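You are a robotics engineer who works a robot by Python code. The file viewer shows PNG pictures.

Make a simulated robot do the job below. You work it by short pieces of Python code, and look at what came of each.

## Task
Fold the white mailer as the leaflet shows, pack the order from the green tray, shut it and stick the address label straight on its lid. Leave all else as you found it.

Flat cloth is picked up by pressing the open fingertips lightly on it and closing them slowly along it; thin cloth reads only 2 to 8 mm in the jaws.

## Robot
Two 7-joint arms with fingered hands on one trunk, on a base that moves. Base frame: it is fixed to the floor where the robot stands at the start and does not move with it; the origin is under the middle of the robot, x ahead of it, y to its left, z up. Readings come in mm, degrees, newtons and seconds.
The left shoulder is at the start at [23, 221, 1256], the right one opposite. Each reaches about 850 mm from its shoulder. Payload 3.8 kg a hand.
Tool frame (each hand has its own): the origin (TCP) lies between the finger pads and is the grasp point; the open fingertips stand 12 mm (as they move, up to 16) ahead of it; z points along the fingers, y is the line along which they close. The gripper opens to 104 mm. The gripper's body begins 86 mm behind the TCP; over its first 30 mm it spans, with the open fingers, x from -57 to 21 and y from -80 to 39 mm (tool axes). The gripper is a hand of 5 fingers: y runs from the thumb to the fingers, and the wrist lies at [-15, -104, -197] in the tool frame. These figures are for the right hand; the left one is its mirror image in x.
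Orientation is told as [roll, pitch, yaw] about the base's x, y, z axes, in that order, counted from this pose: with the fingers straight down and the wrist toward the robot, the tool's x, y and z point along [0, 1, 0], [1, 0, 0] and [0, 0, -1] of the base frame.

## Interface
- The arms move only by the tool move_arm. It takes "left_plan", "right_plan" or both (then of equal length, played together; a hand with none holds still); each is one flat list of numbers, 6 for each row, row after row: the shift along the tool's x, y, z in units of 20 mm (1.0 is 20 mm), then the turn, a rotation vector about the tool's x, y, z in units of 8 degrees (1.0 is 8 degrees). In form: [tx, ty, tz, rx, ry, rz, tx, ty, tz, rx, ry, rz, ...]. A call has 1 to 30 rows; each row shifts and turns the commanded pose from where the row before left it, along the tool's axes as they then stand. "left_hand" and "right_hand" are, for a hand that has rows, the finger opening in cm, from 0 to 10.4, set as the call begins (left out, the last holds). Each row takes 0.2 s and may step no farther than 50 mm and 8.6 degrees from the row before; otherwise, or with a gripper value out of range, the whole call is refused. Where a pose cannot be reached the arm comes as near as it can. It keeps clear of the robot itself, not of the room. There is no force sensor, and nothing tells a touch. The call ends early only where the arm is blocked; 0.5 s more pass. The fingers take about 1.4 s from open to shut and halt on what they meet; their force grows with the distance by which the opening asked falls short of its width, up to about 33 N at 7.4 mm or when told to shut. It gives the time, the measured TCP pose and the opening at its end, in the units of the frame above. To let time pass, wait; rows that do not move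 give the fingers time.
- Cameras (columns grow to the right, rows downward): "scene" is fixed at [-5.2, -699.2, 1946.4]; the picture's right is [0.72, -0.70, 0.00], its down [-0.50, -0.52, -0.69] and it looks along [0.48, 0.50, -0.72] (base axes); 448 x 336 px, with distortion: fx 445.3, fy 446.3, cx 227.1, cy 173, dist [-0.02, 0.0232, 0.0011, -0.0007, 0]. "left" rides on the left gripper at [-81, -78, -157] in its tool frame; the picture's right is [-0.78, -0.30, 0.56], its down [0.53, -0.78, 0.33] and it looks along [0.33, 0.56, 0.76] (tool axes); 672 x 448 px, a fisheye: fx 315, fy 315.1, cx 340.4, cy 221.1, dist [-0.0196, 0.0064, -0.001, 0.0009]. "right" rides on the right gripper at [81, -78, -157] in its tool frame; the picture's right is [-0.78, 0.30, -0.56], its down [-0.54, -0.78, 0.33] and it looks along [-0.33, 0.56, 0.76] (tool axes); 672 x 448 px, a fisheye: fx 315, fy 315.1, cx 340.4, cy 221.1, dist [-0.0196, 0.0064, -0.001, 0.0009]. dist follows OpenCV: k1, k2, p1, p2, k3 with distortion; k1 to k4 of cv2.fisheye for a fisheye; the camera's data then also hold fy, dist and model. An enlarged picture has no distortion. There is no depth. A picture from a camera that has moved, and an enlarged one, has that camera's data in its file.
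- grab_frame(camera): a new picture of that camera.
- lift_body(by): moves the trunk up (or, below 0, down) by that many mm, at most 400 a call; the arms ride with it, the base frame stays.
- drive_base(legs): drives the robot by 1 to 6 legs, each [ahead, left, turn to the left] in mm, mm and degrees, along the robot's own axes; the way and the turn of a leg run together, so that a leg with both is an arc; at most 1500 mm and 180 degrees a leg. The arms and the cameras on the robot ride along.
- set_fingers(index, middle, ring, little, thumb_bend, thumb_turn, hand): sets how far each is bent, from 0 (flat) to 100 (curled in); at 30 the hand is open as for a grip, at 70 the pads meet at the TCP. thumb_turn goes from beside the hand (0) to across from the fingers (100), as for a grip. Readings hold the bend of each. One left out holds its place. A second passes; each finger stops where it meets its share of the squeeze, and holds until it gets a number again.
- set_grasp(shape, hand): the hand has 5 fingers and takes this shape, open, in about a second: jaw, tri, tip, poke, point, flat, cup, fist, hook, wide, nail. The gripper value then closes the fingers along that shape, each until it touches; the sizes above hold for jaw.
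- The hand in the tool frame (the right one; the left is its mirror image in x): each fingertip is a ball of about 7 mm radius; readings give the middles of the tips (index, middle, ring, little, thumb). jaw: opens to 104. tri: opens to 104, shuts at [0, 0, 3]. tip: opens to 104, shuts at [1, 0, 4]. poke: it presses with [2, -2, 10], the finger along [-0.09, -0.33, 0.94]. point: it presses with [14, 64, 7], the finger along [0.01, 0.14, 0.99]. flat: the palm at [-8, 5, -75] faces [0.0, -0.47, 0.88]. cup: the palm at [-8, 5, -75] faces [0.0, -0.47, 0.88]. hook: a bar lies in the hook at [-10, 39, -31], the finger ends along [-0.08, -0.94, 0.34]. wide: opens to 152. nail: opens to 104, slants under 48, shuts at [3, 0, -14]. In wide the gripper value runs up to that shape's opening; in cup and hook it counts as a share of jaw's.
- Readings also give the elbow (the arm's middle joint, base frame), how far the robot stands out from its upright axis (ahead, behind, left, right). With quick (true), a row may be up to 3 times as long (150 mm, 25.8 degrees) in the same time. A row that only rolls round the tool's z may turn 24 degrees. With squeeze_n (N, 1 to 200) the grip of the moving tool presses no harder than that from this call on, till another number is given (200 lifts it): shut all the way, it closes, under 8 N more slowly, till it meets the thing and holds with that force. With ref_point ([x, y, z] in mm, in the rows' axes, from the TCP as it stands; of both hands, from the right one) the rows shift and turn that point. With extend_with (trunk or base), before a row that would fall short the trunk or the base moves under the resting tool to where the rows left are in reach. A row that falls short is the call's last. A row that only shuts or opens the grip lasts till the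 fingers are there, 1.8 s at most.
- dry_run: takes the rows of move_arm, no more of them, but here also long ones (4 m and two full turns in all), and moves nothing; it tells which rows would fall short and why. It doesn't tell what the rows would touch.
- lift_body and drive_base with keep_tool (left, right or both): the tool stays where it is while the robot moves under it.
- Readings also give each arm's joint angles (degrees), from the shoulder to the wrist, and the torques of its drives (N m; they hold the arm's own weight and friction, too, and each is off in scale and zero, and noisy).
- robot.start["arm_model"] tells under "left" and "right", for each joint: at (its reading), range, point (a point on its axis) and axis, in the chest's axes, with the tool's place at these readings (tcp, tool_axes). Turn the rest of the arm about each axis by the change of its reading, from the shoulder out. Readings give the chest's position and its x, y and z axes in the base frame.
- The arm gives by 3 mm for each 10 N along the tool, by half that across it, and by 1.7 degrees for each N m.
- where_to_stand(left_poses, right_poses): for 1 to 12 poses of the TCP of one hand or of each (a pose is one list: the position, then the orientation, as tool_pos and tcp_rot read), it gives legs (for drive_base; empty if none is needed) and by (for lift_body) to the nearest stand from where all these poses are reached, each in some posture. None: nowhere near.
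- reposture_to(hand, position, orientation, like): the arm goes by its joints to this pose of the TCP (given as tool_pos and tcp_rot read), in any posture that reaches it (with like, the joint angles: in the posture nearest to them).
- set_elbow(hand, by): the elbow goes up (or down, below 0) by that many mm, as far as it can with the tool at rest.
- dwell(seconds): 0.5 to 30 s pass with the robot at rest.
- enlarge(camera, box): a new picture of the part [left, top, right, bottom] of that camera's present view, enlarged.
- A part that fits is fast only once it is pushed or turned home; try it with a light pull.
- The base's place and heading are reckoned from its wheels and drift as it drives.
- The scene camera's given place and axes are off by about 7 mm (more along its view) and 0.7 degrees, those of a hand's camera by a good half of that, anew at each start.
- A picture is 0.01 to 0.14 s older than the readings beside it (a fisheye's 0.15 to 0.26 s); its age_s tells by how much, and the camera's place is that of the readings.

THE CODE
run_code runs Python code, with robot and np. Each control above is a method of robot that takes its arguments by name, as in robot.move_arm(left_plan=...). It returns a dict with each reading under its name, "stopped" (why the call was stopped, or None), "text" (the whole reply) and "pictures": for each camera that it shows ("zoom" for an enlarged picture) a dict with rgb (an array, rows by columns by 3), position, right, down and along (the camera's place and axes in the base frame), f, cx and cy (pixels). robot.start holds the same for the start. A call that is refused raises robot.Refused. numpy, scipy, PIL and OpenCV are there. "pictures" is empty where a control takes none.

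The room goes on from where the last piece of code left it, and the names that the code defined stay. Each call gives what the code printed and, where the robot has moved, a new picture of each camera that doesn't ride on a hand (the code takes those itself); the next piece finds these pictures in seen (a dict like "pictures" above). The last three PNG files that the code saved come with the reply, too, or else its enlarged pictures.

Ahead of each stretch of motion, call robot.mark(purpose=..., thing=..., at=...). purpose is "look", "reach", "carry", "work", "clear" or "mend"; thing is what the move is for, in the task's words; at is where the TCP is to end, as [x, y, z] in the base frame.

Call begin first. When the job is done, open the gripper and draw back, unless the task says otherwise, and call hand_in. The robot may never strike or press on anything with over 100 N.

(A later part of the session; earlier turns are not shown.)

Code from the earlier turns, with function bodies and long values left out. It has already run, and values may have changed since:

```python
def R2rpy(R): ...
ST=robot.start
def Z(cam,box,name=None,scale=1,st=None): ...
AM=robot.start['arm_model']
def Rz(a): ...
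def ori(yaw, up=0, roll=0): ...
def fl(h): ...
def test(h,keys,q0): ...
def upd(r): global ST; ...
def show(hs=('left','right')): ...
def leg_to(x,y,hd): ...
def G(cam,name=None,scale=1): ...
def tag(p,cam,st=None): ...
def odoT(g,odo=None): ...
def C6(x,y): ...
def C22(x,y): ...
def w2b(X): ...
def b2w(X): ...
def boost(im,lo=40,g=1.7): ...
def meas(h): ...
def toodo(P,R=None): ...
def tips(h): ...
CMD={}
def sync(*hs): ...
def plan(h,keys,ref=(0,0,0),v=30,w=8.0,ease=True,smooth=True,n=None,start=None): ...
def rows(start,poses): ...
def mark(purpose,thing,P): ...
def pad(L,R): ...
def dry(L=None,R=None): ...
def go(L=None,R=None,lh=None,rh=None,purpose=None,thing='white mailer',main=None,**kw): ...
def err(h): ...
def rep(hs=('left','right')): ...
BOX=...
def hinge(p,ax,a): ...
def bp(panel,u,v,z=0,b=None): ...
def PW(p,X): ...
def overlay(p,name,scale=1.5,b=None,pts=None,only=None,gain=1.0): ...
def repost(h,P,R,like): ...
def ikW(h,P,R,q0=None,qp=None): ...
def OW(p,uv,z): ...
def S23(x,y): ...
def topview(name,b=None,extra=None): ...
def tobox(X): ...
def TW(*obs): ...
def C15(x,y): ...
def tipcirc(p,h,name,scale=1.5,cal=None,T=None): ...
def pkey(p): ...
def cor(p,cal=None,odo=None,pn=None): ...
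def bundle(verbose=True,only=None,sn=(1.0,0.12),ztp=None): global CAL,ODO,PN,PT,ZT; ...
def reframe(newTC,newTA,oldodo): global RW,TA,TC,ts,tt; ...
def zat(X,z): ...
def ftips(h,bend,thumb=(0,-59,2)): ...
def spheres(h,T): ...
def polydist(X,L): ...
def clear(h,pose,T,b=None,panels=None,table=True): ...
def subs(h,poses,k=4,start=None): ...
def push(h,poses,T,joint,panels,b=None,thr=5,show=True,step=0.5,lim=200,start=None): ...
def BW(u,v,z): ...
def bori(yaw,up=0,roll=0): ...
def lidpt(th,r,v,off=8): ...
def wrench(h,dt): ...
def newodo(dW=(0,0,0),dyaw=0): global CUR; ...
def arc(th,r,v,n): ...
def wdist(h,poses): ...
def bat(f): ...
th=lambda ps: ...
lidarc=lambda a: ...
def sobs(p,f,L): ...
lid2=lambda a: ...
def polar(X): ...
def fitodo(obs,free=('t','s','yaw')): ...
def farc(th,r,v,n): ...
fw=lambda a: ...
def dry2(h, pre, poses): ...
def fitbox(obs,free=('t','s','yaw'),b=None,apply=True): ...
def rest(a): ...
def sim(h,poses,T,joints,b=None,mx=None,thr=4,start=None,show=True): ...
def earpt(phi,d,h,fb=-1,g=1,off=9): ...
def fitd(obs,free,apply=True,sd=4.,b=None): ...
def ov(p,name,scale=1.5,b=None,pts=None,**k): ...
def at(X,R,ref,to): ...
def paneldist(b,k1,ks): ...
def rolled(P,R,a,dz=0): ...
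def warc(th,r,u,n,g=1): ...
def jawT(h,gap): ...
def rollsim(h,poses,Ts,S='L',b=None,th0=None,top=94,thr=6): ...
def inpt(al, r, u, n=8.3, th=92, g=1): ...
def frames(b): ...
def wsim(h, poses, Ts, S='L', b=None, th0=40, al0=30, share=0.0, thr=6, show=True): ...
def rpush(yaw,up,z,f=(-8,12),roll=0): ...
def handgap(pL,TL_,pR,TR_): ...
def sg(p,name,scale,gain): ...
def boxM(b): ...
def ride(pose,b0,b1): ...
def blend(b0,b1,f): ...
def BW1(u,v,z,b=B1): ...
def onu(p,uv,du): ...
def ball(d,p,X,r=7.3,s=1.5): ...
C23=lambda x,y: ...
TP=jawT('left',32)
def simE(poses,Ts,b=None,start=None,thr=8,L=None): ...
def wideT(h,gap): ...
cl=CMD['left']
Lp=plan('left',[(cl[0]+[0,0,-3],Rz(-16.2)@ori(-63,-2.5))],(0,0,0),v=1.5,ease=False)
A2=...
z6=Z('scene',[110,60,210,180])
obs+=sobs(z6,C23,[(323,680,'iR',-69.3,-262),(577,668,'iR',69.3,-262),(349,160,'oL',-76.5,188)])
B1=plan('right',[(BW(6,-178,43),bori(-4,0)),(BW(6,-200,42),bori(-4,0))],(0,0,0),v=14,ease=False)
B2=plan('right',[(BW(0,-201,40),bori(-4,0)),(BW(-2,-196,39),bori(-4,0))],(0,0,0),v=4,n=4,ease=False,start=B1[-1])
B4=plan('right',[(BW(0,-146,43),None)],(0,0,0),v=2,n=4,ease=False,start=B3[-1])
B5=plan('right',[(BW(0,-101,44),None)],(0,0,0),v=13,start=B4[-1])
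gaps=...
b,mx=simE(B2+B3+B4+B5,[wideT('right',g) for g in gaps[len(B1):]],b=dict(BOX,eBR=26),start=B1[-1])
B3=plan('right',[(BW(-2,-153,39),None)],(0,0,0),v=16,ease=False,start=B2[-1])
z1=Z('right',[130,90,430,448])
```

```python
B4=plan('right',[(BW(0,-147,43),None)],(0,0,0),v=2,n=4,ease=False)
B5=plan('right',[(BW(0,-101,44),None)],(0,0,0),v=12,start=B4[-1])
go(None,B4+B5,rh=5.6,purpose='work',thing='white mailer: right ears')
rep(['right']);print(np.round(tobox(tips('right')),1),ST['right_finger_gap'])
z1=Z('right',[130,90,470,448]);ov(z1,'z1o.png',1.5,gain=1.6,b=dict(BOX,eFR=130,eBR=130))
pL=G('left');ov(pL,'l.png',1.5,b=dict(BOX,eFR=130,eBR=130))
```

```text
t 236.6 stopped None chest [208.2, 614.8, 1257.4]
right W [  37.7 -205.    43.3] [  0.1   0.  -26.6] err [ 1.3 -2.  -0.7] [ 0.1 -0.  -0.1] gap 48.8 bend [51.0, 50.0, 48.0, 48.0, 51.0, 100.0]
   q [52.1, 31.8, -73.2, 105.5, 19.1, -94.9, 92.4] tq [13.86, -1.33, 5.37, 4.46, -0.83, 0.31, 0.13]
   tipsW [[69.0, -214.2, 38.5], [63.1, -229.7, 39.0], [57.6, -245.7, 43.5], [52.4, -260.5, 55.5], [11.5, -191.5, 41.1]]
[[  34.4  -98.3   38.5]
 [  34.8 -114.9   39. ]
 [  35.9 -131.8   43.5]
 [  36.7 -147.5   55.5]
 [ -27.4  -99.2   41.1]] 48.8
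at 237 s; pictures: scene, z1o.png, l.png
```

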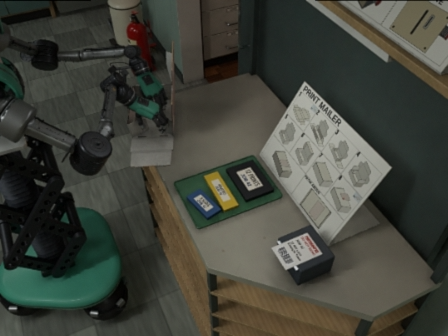

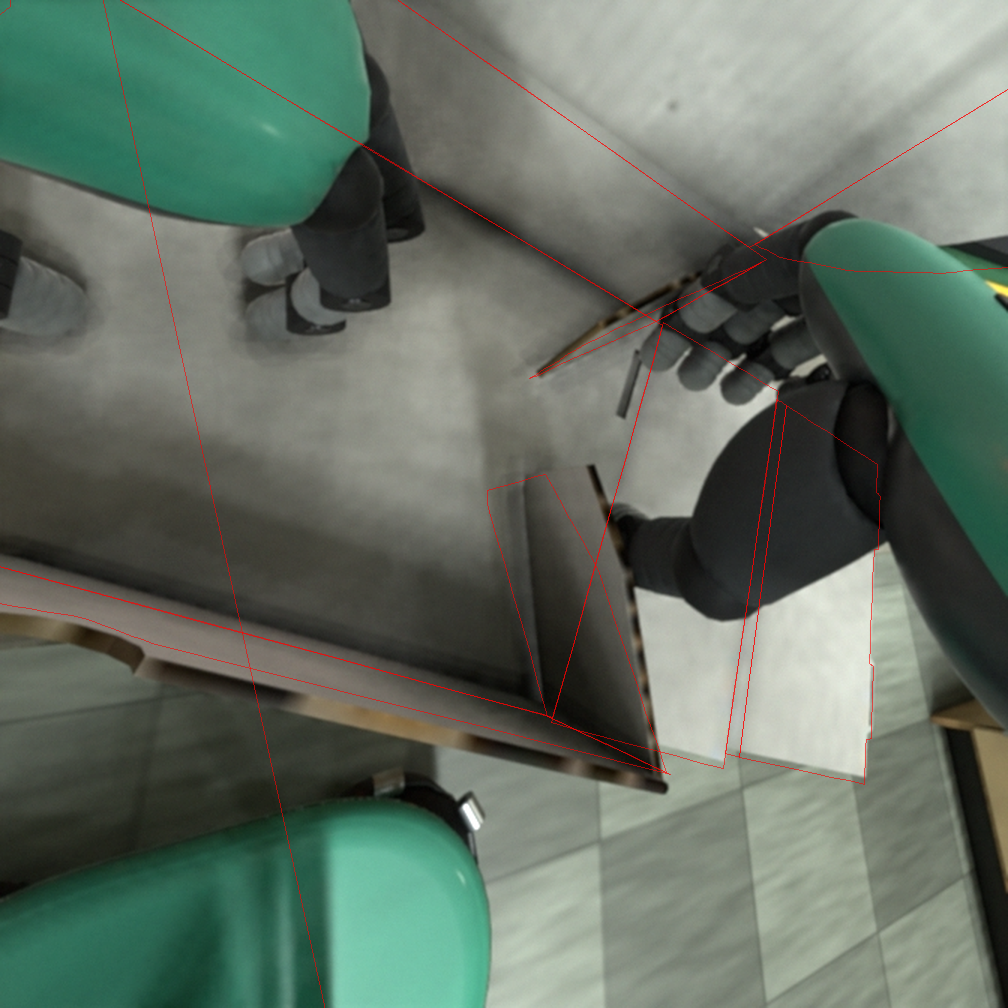

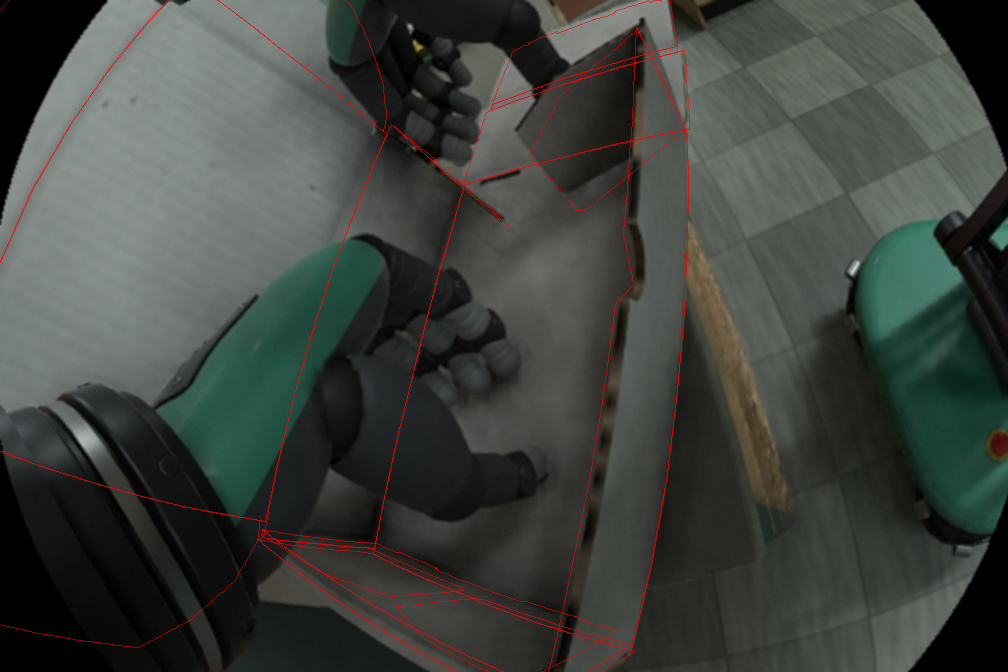

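```python
from scipy.optimize import minimize
TJR=jawT('right',46);MJR=TJR[1].copy();print(TJR)
def chain(x):
    a=np.radians(np.cumsum(x));P=[np.array([116.8,0.9])]
    for L,t in zip((70.1,6.5,68.5),a): P.append(P[-1]+L*np.array([np.cos(t),np.sin(t)]))
    return np.array(P)
def segd(C,P):
    d=[]
    for a,b_ in zip(P[:-1],P[1:]):
        e=b_-a;f=np.clip((C-a)@e/(e@e),0,1);q=C-(a+f[:,None]*e);n=np.linalg.norm(q,axis=1);d.append(n)
    return np.min(d,axis=0)
def rsim(poses,Ts,x0=(0,0,0),mx0=None,start=None,k=(1.06,1,1),setf=0.63,show=True,b=None,L=None):
    x=np.array(x0,float);mx=np.array(mx0 if mx0 is not None else x/setf);prev=start or CMD['right'];k=np.array(k);Tp=Ts[0] if isinstance(Ts,list) else Ts
    for i,ps in enumerate(poses):
        T1=Ts[i] if isinstance(Ts,list) else Ts
        for j,(q,last) in enumerate(subs('right',[ps],8,prev)):
            T=Tp+(T1-Tp)*(j+1)/8
            S,N=spheres('right',T);X=tobox(q[0]+S[:,:3]@q[1].T);sel=(abs(X[:,0])<78)&np.isin(N,['index','middle','ring','little','thumb','palm']);C=np.c_[-X[sel,1],X[sel,2]];r=S[sel,3]+0.3;Ns=N[sel]
            r0=setf*mx
            def E(y):
                e=np.where(y>mx,0.5*(1-setf)*(y**2-mx**2)+0.5*(mx-r0)**2,0.5*(y-r0)**2)
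                return (k*e).sum()/100
            cons=[{'type':'ineq','fun':lambda y:segd(C,chain(y))-r}] if len(C) else []
            x=minimize(E,x,constraints=cons,bounds=[(max(0,x[0]-6),min(91,x[0]+8)),(x[1]-8,x[1]+8),(x[2]-8,x[2]+8)],method='SLSQP').x;mx=np.maximum(mx,x)
        prev=ps;Tp=T1
        if show:
            d=segd(C,chain(x))-r if len(C) else np.array([9]);P=chain(x)
            bb=dict(b or BOX,aR=None,oR=x[0],pR=x[1],iR=x[2]);c=clear('right',ps,T1,bb,['F','B','lid','wR','eFR','eBR'])
            print(i,np.round(x),'tip',np.round(tobox(ps[0]+ps[1]@T1[1])).astype(int).tolist(),'th',np.round(tobox(ps[0]+ps[1]@T1[4])).astype(int).tolist(),'edge',np.round(P[-1]).astype(int).tolist(),'touch',sorted(set(Ns[d<0.3].tolist())),'min %.1f'%d.min(),{a:v[:2] for a,v in c.items() if v[0]<10},handgap(L or CMD['left'],TP,ps,T1)[0])
    return x,mx
def RK(u,v,z,up,yaw=88): return (BW(u,-v,z),bori(yaw,up))
st=RK(-28,285,-28,-62);st=(st[0]-st[1]@MJR,st[1])
keys=[RK(-28,255,-28,-62),RK(-28,250,-5,-60),RK(-26,240,30,-55),RK(-22,222,62,-52),RK(-16,195,80,-53),RK(-12,165,95,-56),RK(-10,135,98,-56),RK(-10,119,100,-55),RK(-10,102,100,-52),RK(-10,84,100,-45),RK(-10,80,94,-41),RK(-10,78,83,-35),RK(-10,75.5,72,-28),RK(-10,73,61,-21)]
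W1=plan('right',keys,MJR,v=16,w=6,start=st)
bE=dict(BOX,eFR=80,eBR=80,B=88)
x,mx=rsim(W1,TJR,start=st,b=bE)
```

```text
[[  6.   30.    3.8]
 [-11.   30.    4. ]
 [-27.2  30.    0. ]
 [-42.3  35.1 -13.7]
 [  0.  -31.    2.5]]
0 [0. 0. 0.] tip [-28, -275, -28] th [-40, -304, -81] edge [262, 1] touch [] min 17.1 {} 264
1 [0. 0. 0.] tip [-28, -259, -28] th [-40, -289, -81] edge [262, 1] touch [] min 3.4 {} 249
2 [4. 3. 2.] tip [-28, -251, -19] th [-40, -281, -72] edge [261, 18] touch ['middle'] min 0.0 {} 239
3 [8. 5. 5.] tip [-28, -248, -4] th [-40, -280, -56] edge [258, 34] touch ['middle'] min 0.0 {} 233
4 [12.  8.  7.] tip [-27, -245, 11] th [-39, -278, -40] edge [252, 49] touch ['middle'] min 0.0 {} 227
5 [15. 10. 10.] tip [-26, -240, 26] th [-38, -275, -24] edge [246, 62] touch ['middle'] min 0.0 {} 222
6 [20. 12. 11.] tip [-25, -234, 40] th [-37, -271, -9] edge [239, 74] touch ['middle'] min 0.0 {} 216
7 [22. 15. 14.] tip [-23, -227, 53] th [-36, -265, 6] edge [230, 85] touch ['middle'] min 0.0 {} 209
8 [27. 16. 15.] tip [-21, -218, 65] th [-33, -256, 18] edge [220, 96] touch ['middle'] min 0.0 {} 200
9 [31. 19. 18.] tip [-18, -205, 74] th [-31, -243, 26] edge [207, 105] touch ['middle'] min 0.0 {} 189
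10 [39. 19. 17.] tip [-16, -192, 81] th [-28, -229, 33] edge [193, 116] touch ['index'] min -0.0 {} 177
11 [46. 20. 18.] tip [-14, -179, 89] th [-26, -215, 40] edge [174, 126] touch ['index'] min -0.0 {} 166
12 [53. 24. 20.] tip [-12, -165, 95] th [-24, -200, 45] edge [153, 131] touch ['index'] min 0.0 {} 154
13 [61. 27. 22.] tip [-11, -149, 97] th [-23, -184, 47] edge [128, 133] touch ['index'] min 0.0 {} 141
14 [63. 37. 31.] tip [-10, -134, 98] th [-22, -169, 48] edge [104, 122] touch ['index', 'middle'] min 0.0 {} 127
15 [60. 44. 40.] tip [-10, -119, 100] th [-22, -155, 51] edge [95, 108] touch ['index', 'middle', 'thumb'] min -0.0 {} 114
16 [72. 42. 37.] tip [-10, -103, 100] th [-22, -141, 53] edge [75, 107] touch ['index', 'middle', 'thumb'] min -0.0 {} 100
17 [84. 37. 33.] tip [-10, -88, 100] th [-22, -130, 56] edge [58, 106] touch ['index', 'middle', 'thumb'] min -0.0 {'eFR': (-1.1, 'thumb')} 85
18 [88. 39. 35.] tip [-10, -80, 95] th [-23, -126, 56] edge [49, 96] touch ['index', 'middle', 'thumb'] min -0.0 {'eFR': (-5.0, 'thumb')} 76
19 [86. 49. 43.] tip [-10, -78, 84] th [-23, -128, 50] edge [48, 78] touch ['index', 'middle', 'thumb'] min 0.0 {'eFR': (-3.3, 'thumb')} 70
20 [85. 55. 50.] tip [-10, -76, 75] th [-23, -129, 46] edge [51, 63] touch ['index', 'middle', 'thumb'] min 0.0 {'eFR': (-2.1, 'thumb')} 65
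21 [83. 60. 56.] tip [-10, -74, 66] th [-23, -130, 42] edge [55, 51] touch ['middle', 'thumb'] min -0.0 {'eFR': (-1.5, 'thumb')} 59
22 [83. 63. 59.] tip [-10, -73, 61] th [-23, -130, 41] edge [58, 46] touch ['middle', 'thumb'] min -0.0 {'eFR': (-1.4, 'thumb')} 57
at 237 s; pictures: none, as the robot has not moved
```

```python
TRn=np.array(ST['right_fingertips'])
C0=plan('right',[(BW(-3,-96,44),None)],(0,0,0),v=8,ease=False)
C1=plan('right',[(BW(0,-150,46),bori(0,0))],(0,0,0),v=28,start=C0[-1],ease=False)
keys=[RK(16,200,55,-10,28),RK(-8,255,48,-30,60),RK(-25,287,8,-52,82),RK(-28,284,-28,-62,88)]
C2=plan('right',keys,MJR,v=30,w=7.8,start=C1[-1])
bE=dict(BOX,eFR=76,eBR=80,B=88)
for ps in C1+C2:
    c=clear('right',ps,TJR,bE);print(np.round(tobox(ps[0]+ps[1]@MJR)),{k:v[:2] for k,v in c.items() if v[0]<18})
dry(None,C0+C1+C2);print(wdist('right',C2),wdist('right',W1))
print(AM['right']['range'])
q=ST['right_joint angles']
for ps in (C1+C2+W1)[::2]:
    r=ikW('right',ps[0],ps[1],q,qp=np.array(q));q=r[0] if isinstance(r,tuple) else r;print(np.round(q),r[1:] if isinstance(r,tuple) else '')
```

```text
[  28. -134.   41.] {'eBR': (-7.3, 'index'), 'eFR': (-6.5, 'thumb')}
[  30. -160.   42.] {'eBR': (13.0, 'index'), 'eFR': (12.4, 'thumb')}
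[  28. -165.   45.] {'eBR': (17.2, 'index')}
[  25. -175.   50.] {}
[  21. -186.   53.] {}
[  17. -196.   55.] {}
[  13. -207.   55.] {}
[   8. -219.   54.] {}
[   2. -231.   53.] {}
[  -3. -242.   51.] {}
[  -8. -253.   48.] {}
[ -12. -263.   44.] {}
[ -18. -273.   35.] {}
[ -22. -281.   23.] {'iR': (15.9, 'index')}
[ -25. -285.    9.] {'iR': (9.7, 'index')}
[ -27. -284.  -13.] {'iR': (13.7, 'index')}
[ -28. -282.  -28.] {}
dry 18 rows: every row is in reach
right fingertips at the last pose, as now bent (base frame): [[497.0, 270.0, 823.0], [509.0, 259.0, 824.0], [519.0, 246.0, 828.0], [524.0, 228.0, 835.0], [478.0, 243.0, 767.0]]
[373 350 332 319 311 311 319 334 356 386 421 461 503 550 579] [577 574 562 546 528 510 495 482 472 468 465 464 465 465 465 463 457 446 438 433 429 427 427]
[[-66.0, 170.0], [-23.0, 147.0], [-147.0, 147.0], [2.0, 144.0], [-164.0, 164.0], [-115.0, 115.0], [-172.0, 172.0]]
[ 51.  37. -73. 110.  20. -93.  91.] (np.float64(9.099386826154683e-14), np.float64(2.932019797380482e-14), array([ 316.2,  187.8, 1097.2]))
[ 50.  46. -73. 118.  19. -87.  88.] (np.float64(2.7847474288855413e-13), np.float64(2.0035295944591158e-14), array([ 280.3,  158.1, 1111.6]))
[ 48.  59. -76. 127.  15. -72.  81.] (np.float64(2.3437142008433856e-13), np.float64(1.9714148463823593e-14), array([ 227.9,  127.7, 1139.2]))
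[ 45.  73. -78. 132.   6. -51.  78.] (np.float64(2.7408903977723625e-13), np.float64(4.183578981574698e-14), array([ 171.3,  110.1, 1175.3]))
[ 38.  84. -79. 130. -20. -26.  92.] (np.float64(2.6812987050722663e-13), np.float64(2.755207056458296e-14), array([ 126.1,  106.9, 1210.9]))
[ 36.  89. -83. 122. -96. -17. 158.] (np.float64(3.82374993451825e-13), np.float64(3.067538515089319e-14), array([ 110.2,  108.1, 1227.1]))
[  56.   85. -109.  107. -136.  -39.  169.] (np.float64(16.477643440947247), np.float64(24.74204705766195), array([ 125.1,  106.4, 1215.4]))
[  78.   64. -144.   85. -126.  -73.  169.] (np.float64(51.473018657003166), np.float64(23.553314437546927), array([ 225. ,  108.5, 1197.5]))
[  60.   45. -144.   57. -116.  -97.  169.] (np.float64(40.22161933439588), np.float64(25.980111235274826), array([ 280. ,  153.5, 1119.2]))
[  61.   44. -144.   59. -115.  -95.  169.] (np.float64(39.05776303242378), np.float64(24.791613017858264), array([ 288.6,  156.8, 1120.2]))
[  69.   49. -144.   70. -119.  -87.  169.] (np.float64(45.57674935782017), np.float64(23.743326917974613), array([ 282.4,  137.8, 1153.8]))
[  80.   57. -144.   83. -125.  -76.  169.] (np.float64(59.22432560887972), np.float64(25.69382202713501), array([ 260.5,  117.2, 1195.7]))
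[  90.   63. -144.   93. -129.  -67.  169.] (np.float64(73.31057961400735), np.float64(29.316257251761325), array([ 239.2,  107. , 1224.2]))
[  94.   63. -144.   97. -128.  -62.  169.] (np.float64(78.52504629381143), np.float64(30.446709532954554), array([ 239.6,  106. , 1236.6]))
[  95.   60. -144.   97. -124.  -63.  169.] (np.float64(72.48376824958416), np.float64(28.38414314630421), array([ 257.3,  110.2, 1239.2]))
[  94.   55. -144.   97. -119.  -63.  169.] (np.float64(62.41729414563507), np.float64(25.25735515900704), array([ 281.6,  118.3, 1237.8]))
[  95.   50. -144.   97. -114.  -60.  169.] (np.float64(54.84408178643592), np.float64(22.765058807570572), array([ 302.1,  126.8, 1240.4]))
[ 100.   48. -144.  101. -110.  -49.  169.] (np.float64(57.40545382018972), np.float64(22.187501318045822), array([ 314. ,  132.3, 1261.2]))
[ 107.   46. -144.  105. -107.  -35.  169.] (np.float64(72.18068051539426), np.float64(23.612529961936332), array([ 321.6,  138.2, 1285.9]))
[ 112.   41. -144.  107. -103.  -23.  169.] (np.float64(88.45944906074773), np.float64(25.129156731327637), array([ 337.1,  151.9, 1310.8]))
at 237 s; pictures: scene
```

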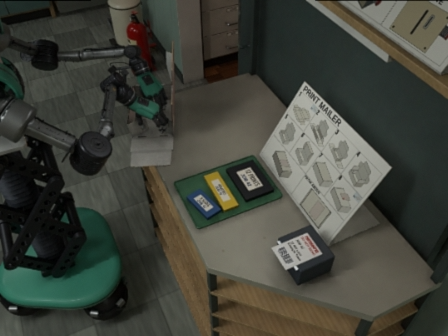

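```python
def jpath(h,poses,q=None,qp=None,step=1,show=True,w=0.0):
    q=np.array(ST[h+'_joint angles'] if q is None else q,float);out=[]
    for i,ps in enumerate(poses):
        r=ikW(h,ps[0],ps[1],q,qp=q if qp is None else (1-w)*q+w*np.r_[qp,q[len(qp):]]);q=r[0];out.append(q)
        if show and (i%step==0 or i==len(poses)-1): print(i,np.round(q),round(float(r[1]),1),round(float(r[2]),1),np.round(OW(r[2+1] if len(r)>3 else r[2])) if 0 else '')
    return out
keys=[RK(22,172,50,0,22),RK(5,190,54,-2,55),RK(-12,225,56,-12,80),RK(-22,270,40,-36,88),RK(-27,288,4,-54,88),RK(-28,284,-28,-62,88)]
C2=plan('right',keys,MJR,v=30,w=7.8,start=C1[-1]);print(len(C2),wdist('right',C2))
q=np.array(ST['right_joint angles'],float)
for i,ps in enumerate(C1+C2+W1):
    r=ikW('right',ps[0],ps[1],q,qp=q);q=r[0]
    if i%2==0: print(i,np.round(q),round(r[1],1))
```

```text
19 [378 365 355 347 342 340 341 343 347 354 365 379 398 423 452 481 516 556 579]
0 [ 51.  37. -73. 110.  20. -93.  91.] 0.0
2 [ 50.  45. -73. 117.  21. -87.  86.] 0.0
4 [ 51.  54. -73. 122.  25. -75.  75.] 0.0
6 [ 51.  62. -74. 125.  30. -61.  61.] 0.0
8 [ 52.  69. -76. 125.  39. -47.  43.] 0.0
10 [ 53.  76. -78. 124.  55. -32.  18.] 0.0
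12 [ 51.  82. -78. 119.  95. -23. -32.] 0.0
14 [ 36.  85. -70. 112. 155. -25. -99.] 0.0
16 [ -11.   72.  -22.   98.  161.  -46. -118.] 0.2
18 [  -9.   55.  -20.   79.  161.  -67. -127.] 0.0
20 [   3.   41.  -25.   54.  160.  -85. -133.] 0.0
22 [   3.   40.  -25.   57.  159.  -81. -133.] 0.0
24 [  -1.   44.  -24.   68.  160.  -74. -130.] 0.0
26 [  -6.   51.  -22.   81.  160.  -64. -126.] 0.0
28 [  -7.   55.  -20.   90.  160.  -57. -122.] 0.0
30 [  -5.   56.  -21.   94.  159.  -53. -119.] 0.0
32 [  -1.   54.  -23.   95.  158.  -50. -117.] 0.0
34 [   3.   51.  -26.   94.  157.  -48. -115.] 0.0
36 [   7.   49.  -30.   95.  154.  -44. -113.] 0.0
38 [  16.   52.  -39.  100.  146.  -34. -102.] 0.0
40 [ 30.  57. -54. 103. 132. -25. -82.] 0.0
42 [ 46.  58. -70. 105. 109. -24. -54.] 0.0
at 237 s; pictures: none, as the robot has not moved
```

```python
for nm,ps in (('under',W1[0]),('mid',W1[13]),('end',W1[-1]),('pinch',(BW(-10,-113.5,36),bori(88,0)))):
    print(nm)
    for q3 in (-70,-40,-20,0,20,40):
        for q0 in ([20,40,q3,90,130,-50,-100],[20,40,q3,90,-40,50,70]):
            r=ikW('right',ps[0],ps[1],np.array(q0,float),qp=np.array(q0,float))
            print('  ',np.round(r[0]),round(r[1],1),np.round(r[3]),end=' |')
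        print()
print(ST['right_elbow'] if 'right_elbow' in ST else [k for k in ST])
```

```text
under
   [   3.   41.  -27.   55.  161.  -83. -134.] 0.0 [ 150.  209. 1028.] |   [  7.  46. -39.  55.  -9.  82.  42.] 0.0 [ 157.  193. 1042.] |
   [   1.   38.  -18.   55.  153.  -85. -130.] 0.0 [ 148.  223. 1018.] |   [  3.  40. -24.  55. -22.  84.  47.] 0.0 [ 150.  213. 1025.] |
   [   0.   34.  -10.   55.  145.  -87. -127.] 0.0 [ 148.  237. 1009.] |   [  1.  36. -15.  55. -30.  85.  51.] 0.0 [ 148.  227. 1015.] |
   [  -0.   30.   -3.   55.  138.  -89. -124.] 0.0 [ 150.  251. 1000.] |   [  0.  32.  -8.  55. -37.  87.  54.] 0.0 [ 149.  241. 1006.] |
   [  -0.   26.    4.   55.  130.  -91. -122.] 0.0 [155. 265. 992.] |   [ -0.  28.  -0.  55. -45.  90.  56.] 0.0 [152. 255. 998.] |
   [   0.   22.   11.   55.  123.  -94. -120.] 0.0 [161. 278. 986.] |   [ -0.  24.   7.  55. -52.  92.  59.] 0.0 [157. 269. 990.] |
mid
   [   3.   51.  -26.   94.  157.  -48. -115.] 0.0 [ 137.  177. 1061.] |   [  7.  55. -34.  94. -15.  47.  59.] 0.0 [ 144.  161. 1078.] |
   [  -1.   44.  -17.   94.  145.  -51. -108.] 0.0 [ 131.  201. 1039.] |   [  1.  49. -23.  94. -27.  49.  67.] 0.0 [ 135.  184. 1054.] |
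   [  -3.   40.  -13.   94.  139.  -54. -104.] 0.0 [ 130.  216. 1026.] |   [ -1.  45. -18.  94. -34.  51.  71.] 0.0 [ 131.  199. 1040.] |
   [  -4.   36.   -9.   94.  133.  -56. -101.] 0.0 [ 130.  232. 1015.] |   [ -2.  40. -13.  94. -40.  53.  75.] 0.0 [ 130.  214. 1028.] |
   [ -4.  32.  -5.  94. 127. -59. -98.] 0.0 [ 132.  249. 1004.] |   [ -4.  36.  -9.  94. -46.  56.  79.] 0.0 [ 130.  230. 1016.] |
   [ -4.  27.  -1.  94. 122. -62. -95.] 0.0 [135. 266. 994.] |   [ -4.  32.  -5.  94. -52.  59.  82.] 0.0 [ 132.  247. 1005.] |
end
   [ 41.  56. -63. 105.  97. -29. -44.] 0.0 [ 229.  137. 1120.] |   [ 46.  57. -68. 105. -81.  27. 135.] 0.0 [ 234.  133. 1130.] |
   [ 27.  49. -44. 105.  87. -39. -44.] 0.0 [ 213.  163. 1076.] |   [ 29.  50. -46. 105. -91.  38. 136.] 0.0 [ 216.  158. 1083.] |
   [ 20.  43. -34. 105.  82. -46. -45.] 0.0 [ 207.  185. 1050.] |   [ 21.  45. -36. 105. -97.  45. 136.] 0.0 [ 208.  180. 1055.] |
   [ 16.  38. -27. 105.  78. -52. -46.] 0.0 [ 203.  208. 1029.] |   [  17.   39.  -28.  105. -101.   51.  134.] 0.0 [ 204.  203. 1033.] |
   [ 13.  32. -21. 105.  74. -57. -48.] 0.0 [ 202.  231. 1012.] |   [  13.   33.  -22.  105. -105.   56.  133.] 0.0 [ 202.  226. 1015.] |
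   [ 11.  27. -16. 105.  71. -62. -49.] 0.0 [202. 253. 999.] |   [  11.   28.  -17.  105. -109.   61.  131.] 0.0 [ 202.  249. 1001.] |
pinch
   [ 45.  46. -59. 100.  73. -55. -24.] 0.0 [ 271.  159. 1104.] |   [  46.   47.  -60.  100. -107.   54.  156.] 0.0 [ 272.  158. 1107.] |
   [ 35.  41. -46. 100.  67. -62. -27.] 0.0 [ 262.  182. 1070.] |   [  36.   41.  -47.  100. -113.   62.  153.] 0.0 [ 262.  180. 1072.] |
   [ 30.  37. -39. 100.  63. -67. -30.] 0.0 [ 258.  199. 1050.] |   [  31.   37.  -39.  100. -117.   66.  151.] 0.0 [ 258.  198. 1051.] |
   [ 27.  32. -33. 100.  59. -71. -32.] 0.0 [ 255.  218. 1033.] |   [  27.   33.  -33.  100. -120.   71.  148.] 0.0 [ 255.  216. 1034.] |
   [ 24.  28. -27. 100.  56. -75. -35.] 0.0 [ 254.  237. 1019.] |   [  24.   28.  -28.  100. -124.   75.  146.] 0.0 [ 254.  235. 1020.] |
   [ 21.  24. -23. 100.  52. -78. -37.] 0.0 [ 254.  256. 1007.] |   [-63. 144.  31. 101. -18.   9. 114.] 47.5 [ 351.  169. 1335.] |
[336.4, 205.2, 1093.8]
at 237 s; pictures: none, as the robot has not moved
```

```python
keys=[RK(22,172,50,0,22),RK(5,190,54,-2,55),RK(-12,225,56,-12,80),RK(-22,272,42,-36,88),RK(-27,290,6,-54,88),RK(-28,284,-28,-62,88)]
C2=plan('right',keys,MJR,v=30,w=7.8,start=C1[-1])
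m=[min((v[0],k,v[1]) for k,v in clear('right',ps,TJR,bE).items()) for ps in C2];print(m)
print(min(handgap(CMD['left'],TP,ps,TJR) for ps in C2))
r=dry(None,C0+C1+C2);r2=dry(None,C0+C1+C2+W1)
if 'every row' in r['text'] and min(m)[0]>6:
    go(None,C0,purpose='work',thing='white mailer: right ears')
    go(None,C1+C2,rh=4.6,purpose='reach',thing='white mailer: right side wall')
    rep();print(np.round(tobox(tips('right')),1),ST['right_fingertips'])
    pR=G('right');ov(pR,'r.png',1.5,b=bE);pL=G('left');ov(pL,'l.png',1.5,b=bE)
```

```text
[(13.8, 'eBR', 'index'), (15.8, 'eBR', 'index'), (18.7, 'eBR', 'index'), (22.1, 'eBR', 'index'), (25.6, 'eFR', 'index'), (27.6, 'eFR', 'index'), (31.4, 'eFR', 'index'), (37.3, 'eFR', 'index'), (40.6, 'iR', 'thumb'), (38.4, 'iR', 'thumb'), (36.5, 'iR', 'thumb'), (35.3, 'iR', 'thumb'), (35.7, 'iR', 'thumb'), (37.5, 'iR', 'middle'), (31.5, 'iR', 'index'), (23.1, 'iR', 'index'), (15.0, 'iR', 'index'), (15.4, 'iR', 'middle'), (19.4, 'iR', 'middle')]
(96, 'cam', 'cam')
dry 22 rows: every row is in reach
right fingertips at the last pose, as now bent (base frame): [[497.0, 270.0, 824.0], [509.0, 259.0, 824.0], [519.0, 246.0, 828.0], [524.0, 228.0, 835.0], [479.0, 243.0, 767.0]]
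dry 45 rows: every row is in reach
right fingertips at the last pose, as now bent (base frame): [[649.0, 418.0, 911.0], [661.0, 407.0, 911.0], [673.0, 397.0, 916.0], [683.0, 384.0, 927.0], [611.0, 369.0, 889.0]]
t 242.7 stopped None chest [208.5, 615.2, 1257.5]
left W [ 77.1 -76.1  15.8] [  0.5  -2.1 -79.3] err [ 1.8 -2.3 11.3] [ 0.5 -0.4 -0. ] gap 32.9 bend [58.0, 58.0, 58.0, 58.0, 58.0, 100.0]
   q [40.3, 18.3, -38.7, 74.5, 66.0, -71.4, -53.9] tq [4.74, 1.6, 0.23, -1.25, -0.77, -0.18, -0.19]
   tipsW [[75.3, -100.2, 13.7], [92.1, -97.3, 13.1], [109.3, -94.0, 17.4], [122.8, -92.0, 29.2], [72.5, -52.0, 11.5]]
right W [ -76.4 -373.6  -55. ] [  0.4 -62.4  64.9] err [-0.4 -1.5 -2.4] [ 0.4  0.  -0.3] gap 45.8 bend [53.0, 53.0, 52.0, 52.0, 51.0, 100.0]
   q [1.2, 36.2, -14.8, 53.1, 150.6, -87.1, -129.6] tq [6.93, 8.4, 2.02, 4.19, 0.68, -0.74, 0.13]
   tipsW [[-74.3, -354.9, -30.3], [-59.9, -362.5, -30.4], [-45.6, -371.9, -26.7], [-34.5, -387.6, -20.5], [-81.9, -384.5, -84.8]]
[[ -44.4 -283.   -30.3]
 [ -28.2 -284.5  -30.4]
 [ -11.4 -287.8  -26.7]
 [   4.8 -298.   -20.5]
 [ -40.2 -313.2  -84.8]] [[6.0, 30.1, 4.4], [-10.3, 29.7, 3.6], [-27.2, 31.8, -0.4], [-43.8, 32.9, -11.8], [0.4, -32.1, 3.0]]
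at 243 s; pictures: scene, r.png, l.png
```

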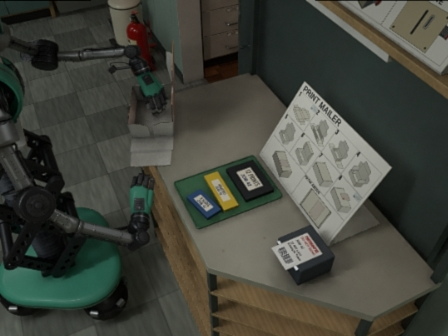

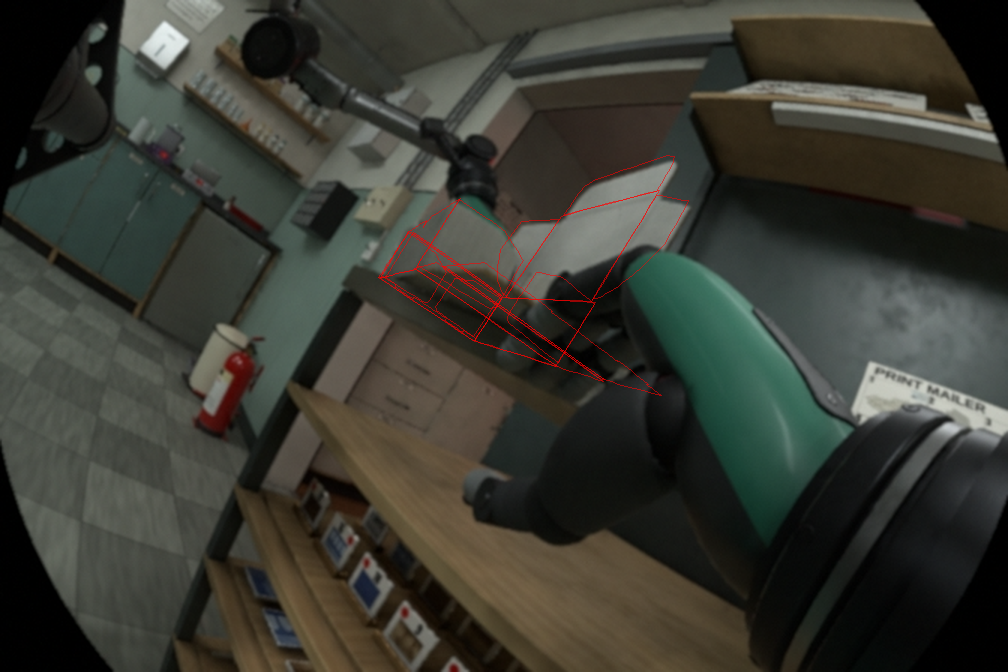

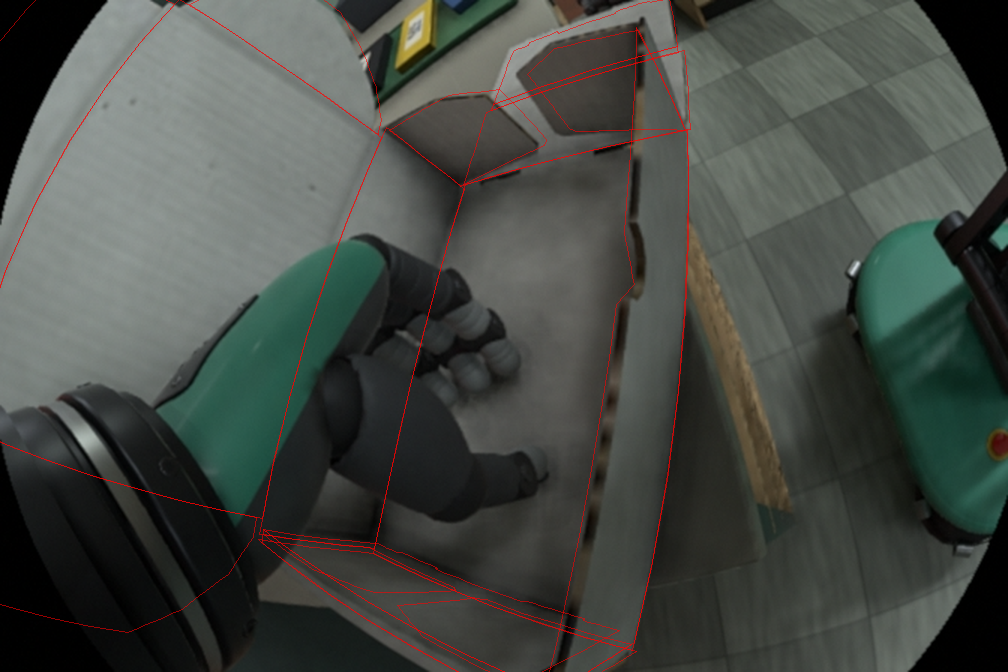

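```python
z3=Z('left',[240,0,470,160]);sg(z3,'z3.png',1.5,1.7)
z6=Z('scene',[110,60,210,180]);sg(z6,'z6.png',2.3,1.5)
z1=Z('right',[240,110,400,270]);sg(z1,'z1.png',1.5,1.7)
```

```text
at 243 s; pictures: z3.png, z6.png, z1.png
```

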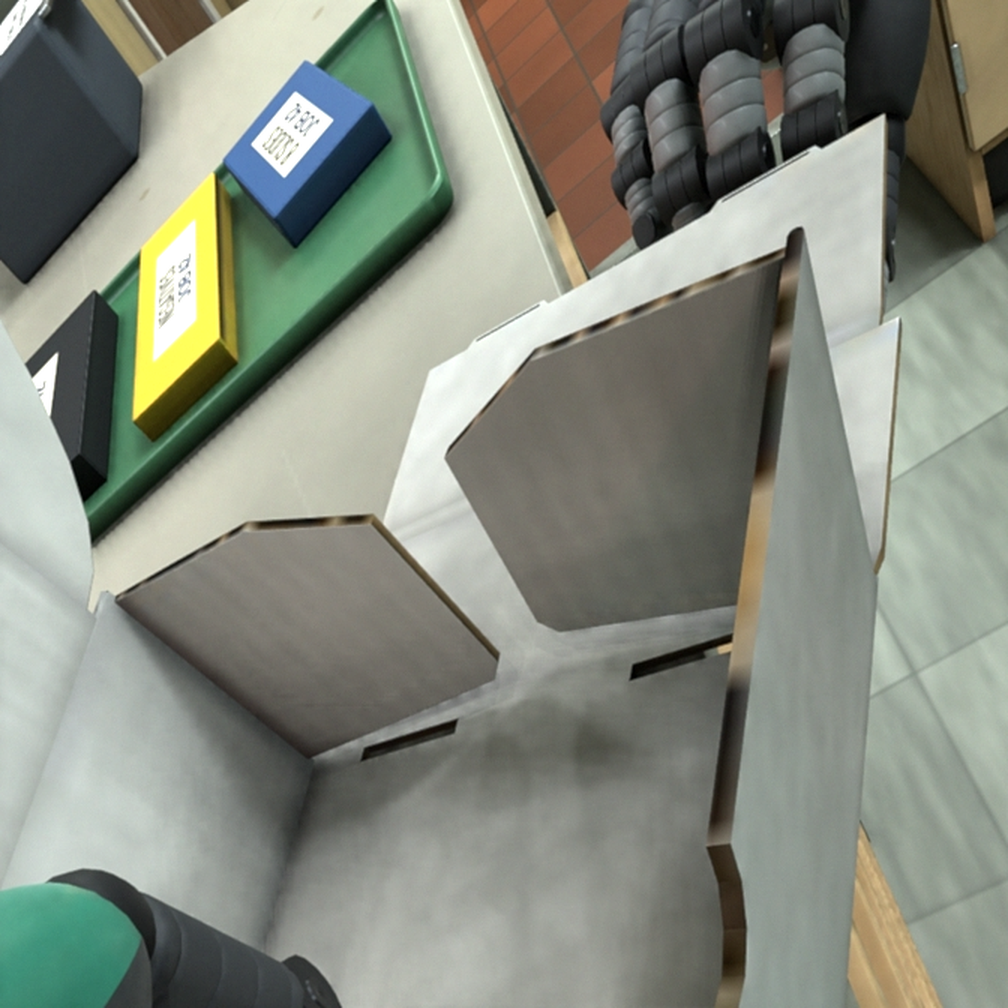

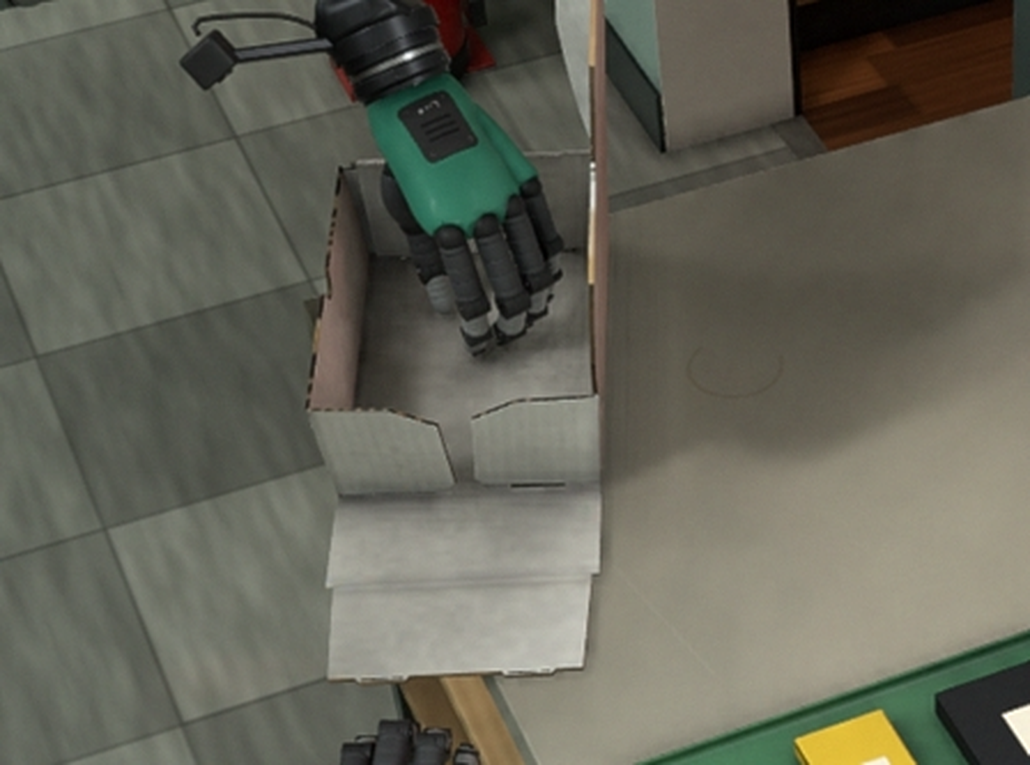

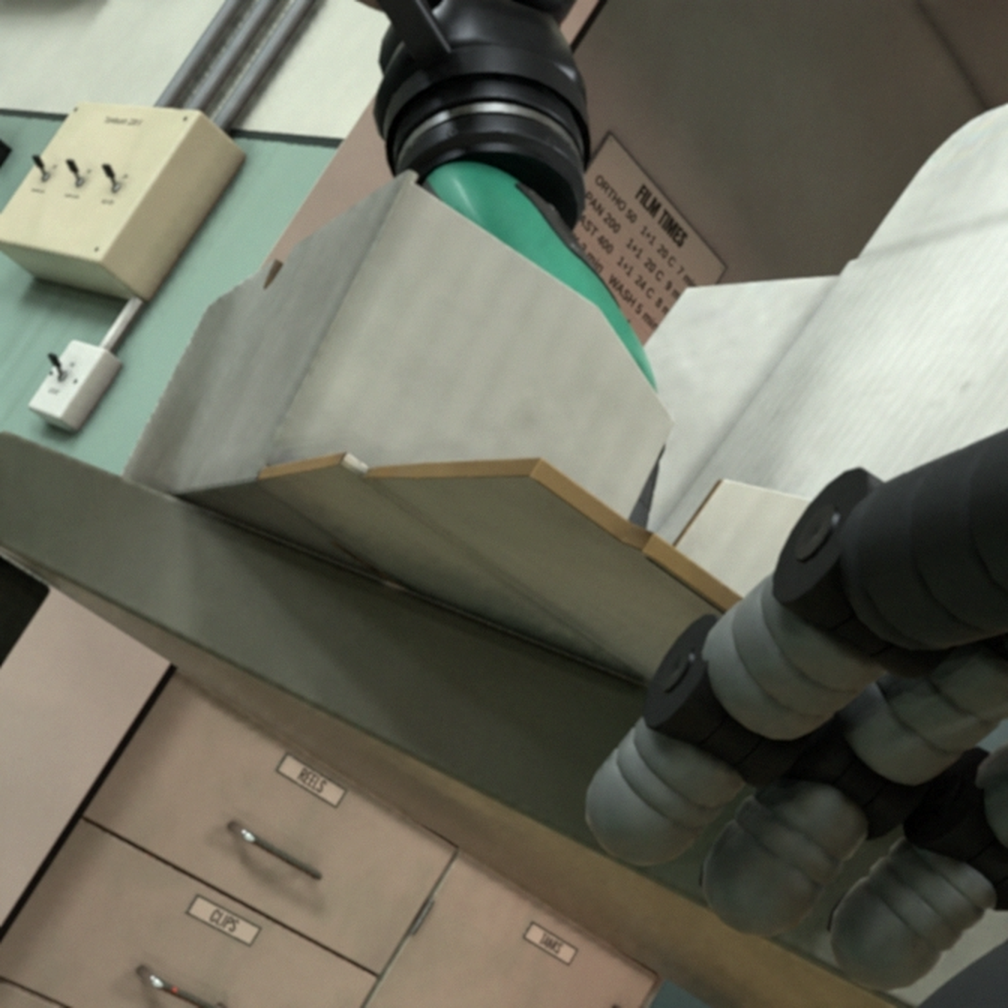

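```python
obs=sobs(z3,C15,[(361,754,'base',55,-110.5),(457,725,'base',24,-110.5),(630,672,'base',-24,-110.5),(885,115,'iR',-69.3,-262),(429,372,'iR',69.3,-262),(899,319,'oR',-76.5,-188),(796,232,'F',-144,-114),(720,847,'F',-144,-11),(448,455,'eFR',-126.5,-184),(537,352,'eFR',-139.5,-159),(375,518,'eBR',126.5,-184),(246,524,'eBR',139.5,-159),(105,596,'B',145,-114)])
obs+=sobs(z6,C23,[(328,680,'iR',-69.3,-262),(583,667,'iR',69.3,-262),(308,410,'F',-144,-114),(341,166,'F',-144,114),(438,424,'eFR',-126.5,-184),(472,419,'eBR',126.5,-184)])
obs+=sobs(z1,C15,[(536,467,'iR',-69.3,-262),(346,459,'oR',-76.5,-188),(260,476,'oR',-76.5,-117.5),(408,172,'F',-144,-114)])
b=fitd(obs,['t','s','yaw','F','B','eFR','eBR'],apply=True,b=bE)
print(np.round(tobox(tips('right')),1),np.round(tobox(tips('left')),1))
```

```text
{'t': 76.7, 's': -111.8, 'yaw': -22.3, 'F': 83.6, 'B': 86.4, 'eFR': 84.9, 'eBR': 88.3} hand offsets {'left': array([ 2.3, -2.1,  2. ]), 'right': array([ 2.7, -1.5,  1.7])} res [0.7 0.6 0.8 0.6 0.3 0.4 0.8 1.  0.9 1.  0.6 0.3 2.4 1.1 1.3 1.5 1.6 0.8 0.6 0.2 0.5 1.3 2.4]
[[ -47.4 -282.2  -30.3]
 [ -31.1 -283.8  -30.4]
 [ -14.3 -287.1  -26.7]
 [   1.9 -297.3  -20.5]
 [ -43.2 -312.5  -84.8]] [[ -5.8  10.2  13.7]
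 [  8.8  19.3  13.1]
 [ 23.4  28.9  17.4]
 [ 35.1  35.9  29.2]
 [-26.6  53.8  11.5]]
at 243 s; pictures: none, as the robot has not moved
```

```python
keys=[RK(-30,256,-27,-62),RK(-30,250,-5,-60),RK(-28,240,30,-55),RK(-22,222,62,-52),RK(-16,195,80,-53),RK(-12,165,94,-56),RK(-10,135,97,-56),RK(-10,119,99,-55),RK(-10,102,100,-52),RK(-10,84,100,-45),RK(-9,79,94,-41),RK(-8,75,83,-35),RK(-6,71.5,72,-28),RK(-4,68.5,61,-20),RK(-2,66,52,-10),RK(0,65,47,0)]
W1=plan('right',keys,MJR,v=17,w=6.5)
x,mx=rsim(W1,TJR)
print([clear('right',ps,TJR,None,['base'])['table'] for ps in W1[:6]])
dry(None,W1);print(tobox(W1[-1][0]))
W2=plan('right',[(BW(-10,-104,48),None),(BW(-10,-113.5,43),None),(BW(-10,-113.5,30),None)],(0,0,0),v=6,ease=False,start=W1[-1])
x2,mx2=rsim(W2,[jawT('right',max(7.5,46-12*(i+1))) for i in range(len(W2))],x0=x,mx0=mx,start=W1[-1])
```

```text
0 [0. 0. 0.] tip [-30, -272, -28] th [-42, -302, -81] edge [262, 1] touch [] min 14.8 {} 262
1 [0. 0. 0.] tip [-30, -255, -27] th [-42, -285, -80] edge [262, 2] touch ['middle'] min 0.0 {} 246
2 [ 3.  2. 11.] tip [-30, -250, -12] th [-42, -281, -64] edge [259, 24] touch ['middle'] min 0.0 {} 237
3 [ 8.  5. 12.] tip [-30, -246, 4] th [-42, -279, -47] edge [254, 42] touch ['middle'] min 0.0 {} 230
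4 [12.  9. 13.] tip [-29, -242, 21] th [-41, -276, -29] edge [248, 57] touch ['middle'] min 0.0 {} 224
5 [17. 11. 14.] tip [-27, -236, 36] th [-39, -272, -12] edge [240, 71] touch ['middle'] min 0.0 {} 218
6 [21. 15. 15.] tip [-24, -228, 51] th [-37, -266, 3] edge [231, 83] touch ['middle'] min 0.0 {} 210
7 [27. 16. 15.] tip [-21, -218, 64] th [-34, -257, 17] edge [220, 95] touch ['middle'] min 0.0 {} 201
8 [31. 19. 18.] tip [-18, -205, 74] th [-30, -243, 26] edge [207, 105] touch ['middle'] min 0.0 {} 189
9 [40. 19. 17.] tip [-15, -190, 82] th [-28, -227, 34] edge [191, 118] touch ['index'] min 0.0 {} 176
10 [48. 21. 18.] tip [-13, -176, 90] th [-25, -211, 41] edge [170, 128] touch ['index'] min 0.0 {} 164
11 [56. 24. 20.] tip [-11, -159, 95] th [-24, -194, 45] edge [144, 133] touch ['index'] min 0.0 {} 150
12 [65. 28. 22.] tip [-10, -143, 96] th [-23, -178, 46] edge [116, 133] touch ['index'] min 0.0 {} 135
13 [61. 42. 37.] tip [-10, -126, 98] th [-22, -161, 49] edge [97, 112] touch ['index', 'middle'] min 0.0 {} 120
14 [67. 43. 39.] tip [-10, -109, 100] th [-22, -146, 52] edge [82, 107] touch ['index', 'middle', 'thumb'] min -0.0 {} 106
15 [81. 38. 35.] tip [-10, -92, 100] th [-23, -133, 55] edge [63, 106] touch ['index', 'middle', 'thumb'] min -0.0 {'eFR': (6.3, 'thumb')} 90
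16 [89. 38. 34.] tip [-9, -80, 96] th [-22, -126, 57] edge [50, 99] touch ['index', 'middle', 'thumb'] min 0.0 {'eFR': (-1.3, 'thumb')} 77
17 [90. 47. 42.] tip [-8, -75, 84] th [-21, -125, 50] edge [44, 78] touch ['index', 'middle', 'thumb'] min -0.0 {'eFR': (-1.9, 'thumb')} 68
18 [89. 54. 49.] tip [-6, -72, 74] th [-19, -125, 45] edge [45, 61] touch ['index', 'middle', 'thumb'] min -0.0 {'eFR': (-1.8, 'thumb')} 61
19 [89. 59. 54.] tip [-5, -69, 65] th [-18, -125, 42] edge [49, 48] touch ['middle', 'thumb'] min -0.0 {'eFR': (-1.7, 'thumb')} 54
20 [89. 62. 58.] tip [-3, -67, 57] th [-16, -126, 41] edge [53, 41] touch ['middle', 'thumb'] min -0.0 {'eFR': (-1.6, 'thumb')} 50
21 [89. 64. 60.] tip [-2, -66, 52] th [-15, -126, 43] edge [55, 36] touch ['middle', 'thumb'] min -0.0 {'eFR': (-1.8, 'thumb')} 45
22 [89. 66. 62.] tip [-1, -65, 48] th [-14, -125, 46] edge [57, 33] touch ['middle', 'thumb'] min -0.0 {'eFR': (-2.0, 'thumb')} 40
23 [89. 66. 62.] tip [0, -65, 47] th [-13, -125, 48] edge [57, 32] touch ['middle', 'thumb'] min -0.0 {'eFR': (-2.3, 'thumb')} 36
[(24.5, 'little'), (17.6, 'little'), (15.4, 'little'), (20.1, 'little'), (29.0, 'ring'), (38.6, 'ring')]
dry 24 rows: every row is in reach
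right fingertips at the last pose, as now bent (base frame): [[661.0, 413.0, 896.0], [673.0, 402.0, 897.0], [686.0, 391.0, 900.0], [699.0, 382.0, 912.0], [624.0, 364.0, 897.0]]
[-12.  -94.2  51. ]
0 [90. 71. 67.] tip [1, -76, 45] th [-12, -124, 47] edge [65, 22] touch ['middle', 'thumb'] min -0.0 {'eFR': (-3.2, 'thumb')} 42
1 [91. 77. 73.] tip [2, -87, 43] th [-10, -124, 45] edge [76, 12] touch ['index', 'middle', 'ring', 'thumb'] min -1.9 {'eFR': (-4.0, 'thumb'), 'eBR': (9.5, 'thumb')} 48
2 [91. 77. 73.] tip [2, -98, 42] th [-10, -123, 43] edge [76, 12] touch ['index', 'little', 'middle', 'ring', 'thumb'] min -7.8 {'eFR': (-4.7, 'thumb'), 'eBR': (8.0, 'ring')} 54
3 [91. 77. 73.] tip [1, -102, 37] th [-10, -125, 39] edge [76, 12] touch ['index', 'little', 'middle', 'ring'] min -7.9 {'eFR': (-3.1, 'thumb'), 'eBR': (3.9, 'ring')} 55
4 [91. 77. 73.] tip [1, -102, 32] th [-10, -125, 33] edge [76, 12] touch ['index', 'little', 'middle', 'ring'] min -7.7 {'eFR': (-3.0, 'thumb'), 'eBR': (3.9, 'ring')} 53
5 [91. 77. 73.] tip [1, -102, 26] th [-10, -125, 27] edge [76, 12] touch ['index', 'little', 'middle', 'ring'] min -8.4 {'eFR': (-3.0, 'thumb'), 'eBR': (3.9, 'ring')} 51
at 243 s; pictures: scene
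```

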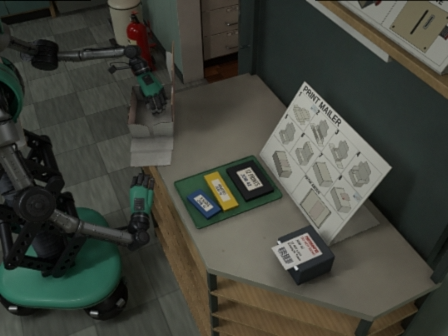

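```python
go(None,W1,purpose='work',thing='white mailer: right side wall')
rep();print(np.round(tobox(tips('right')),1))
bR=dict(BOX,aR=None,oR=89,pR=66,iR=62,eFR=90,eBR=90)
pR=G('right');ov(pR,'r.png',1.5,b=bR);pL=G('left');ov(pL,'l.png',1.5,b=bR)
z6=Z('scene',[110,60,210,180]);ov(z6,'z6.png',2.3,b=bR)
```

```text
t 248.0 stopped None chest [208.0, 615.8, 1259.4]
left W [ 77.6 -76.2  14.6] [  0.5  -2.1 -79.3] err [ 2.3 -2.4 10.1] [ 0.5 -0.4 -0. ] gap 35.4 bend [58.0, 58.0, 58.0, 58.0, 56.0, 100.0]
   q [40.2, 18.3, -38.7, 74.3, 66.1, -71.2, -54.2] tq [5.17, 1.31, -0.41, -0.41, -0.68, -0.28, -0.11]
   tipsW [[75.8, -100.3, 12.5], [92.7, -97.4, 11.9], [109.8, -94.1, 16.2], [123.4, -92.1, 28.0], [72.6, -53.2, 11.6]]
right W [  30.2 -195.5   50.3] [ 0.2 -0.2 65.6] err [ 0.4 -1.1 -0.7] [ 0.3  0.1 -0. ] gap 46.6 bend [52.0, 52.0, 52.0, 52.0, 51.0, 100.0]
   q [44.6, 42.7, -55.8, 99.5, 71.0, -58.2, -23.2] tq [13.05, 2.64, 5.05, 3.97, -0.08, 0.07, 0.15]
   tipsW [[37.2, -165.6, 46.0], [53.1, -172.0, 45.9], [68.1, -177.8, 50.7], [83.7, -183.7, 62.1], [16.9, -224.2, 47.9]]
[[ -16.1  -64.8   46. ]
 [   1.1  -64.7   45.9]
 [  17.1  -64.3   50.7]
 [  33.8  -63.8   62.1]
 [ -12.6 -126.7   47.9]]
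at 248 s; pictures: scene, r.png, l.png, z6.png
```

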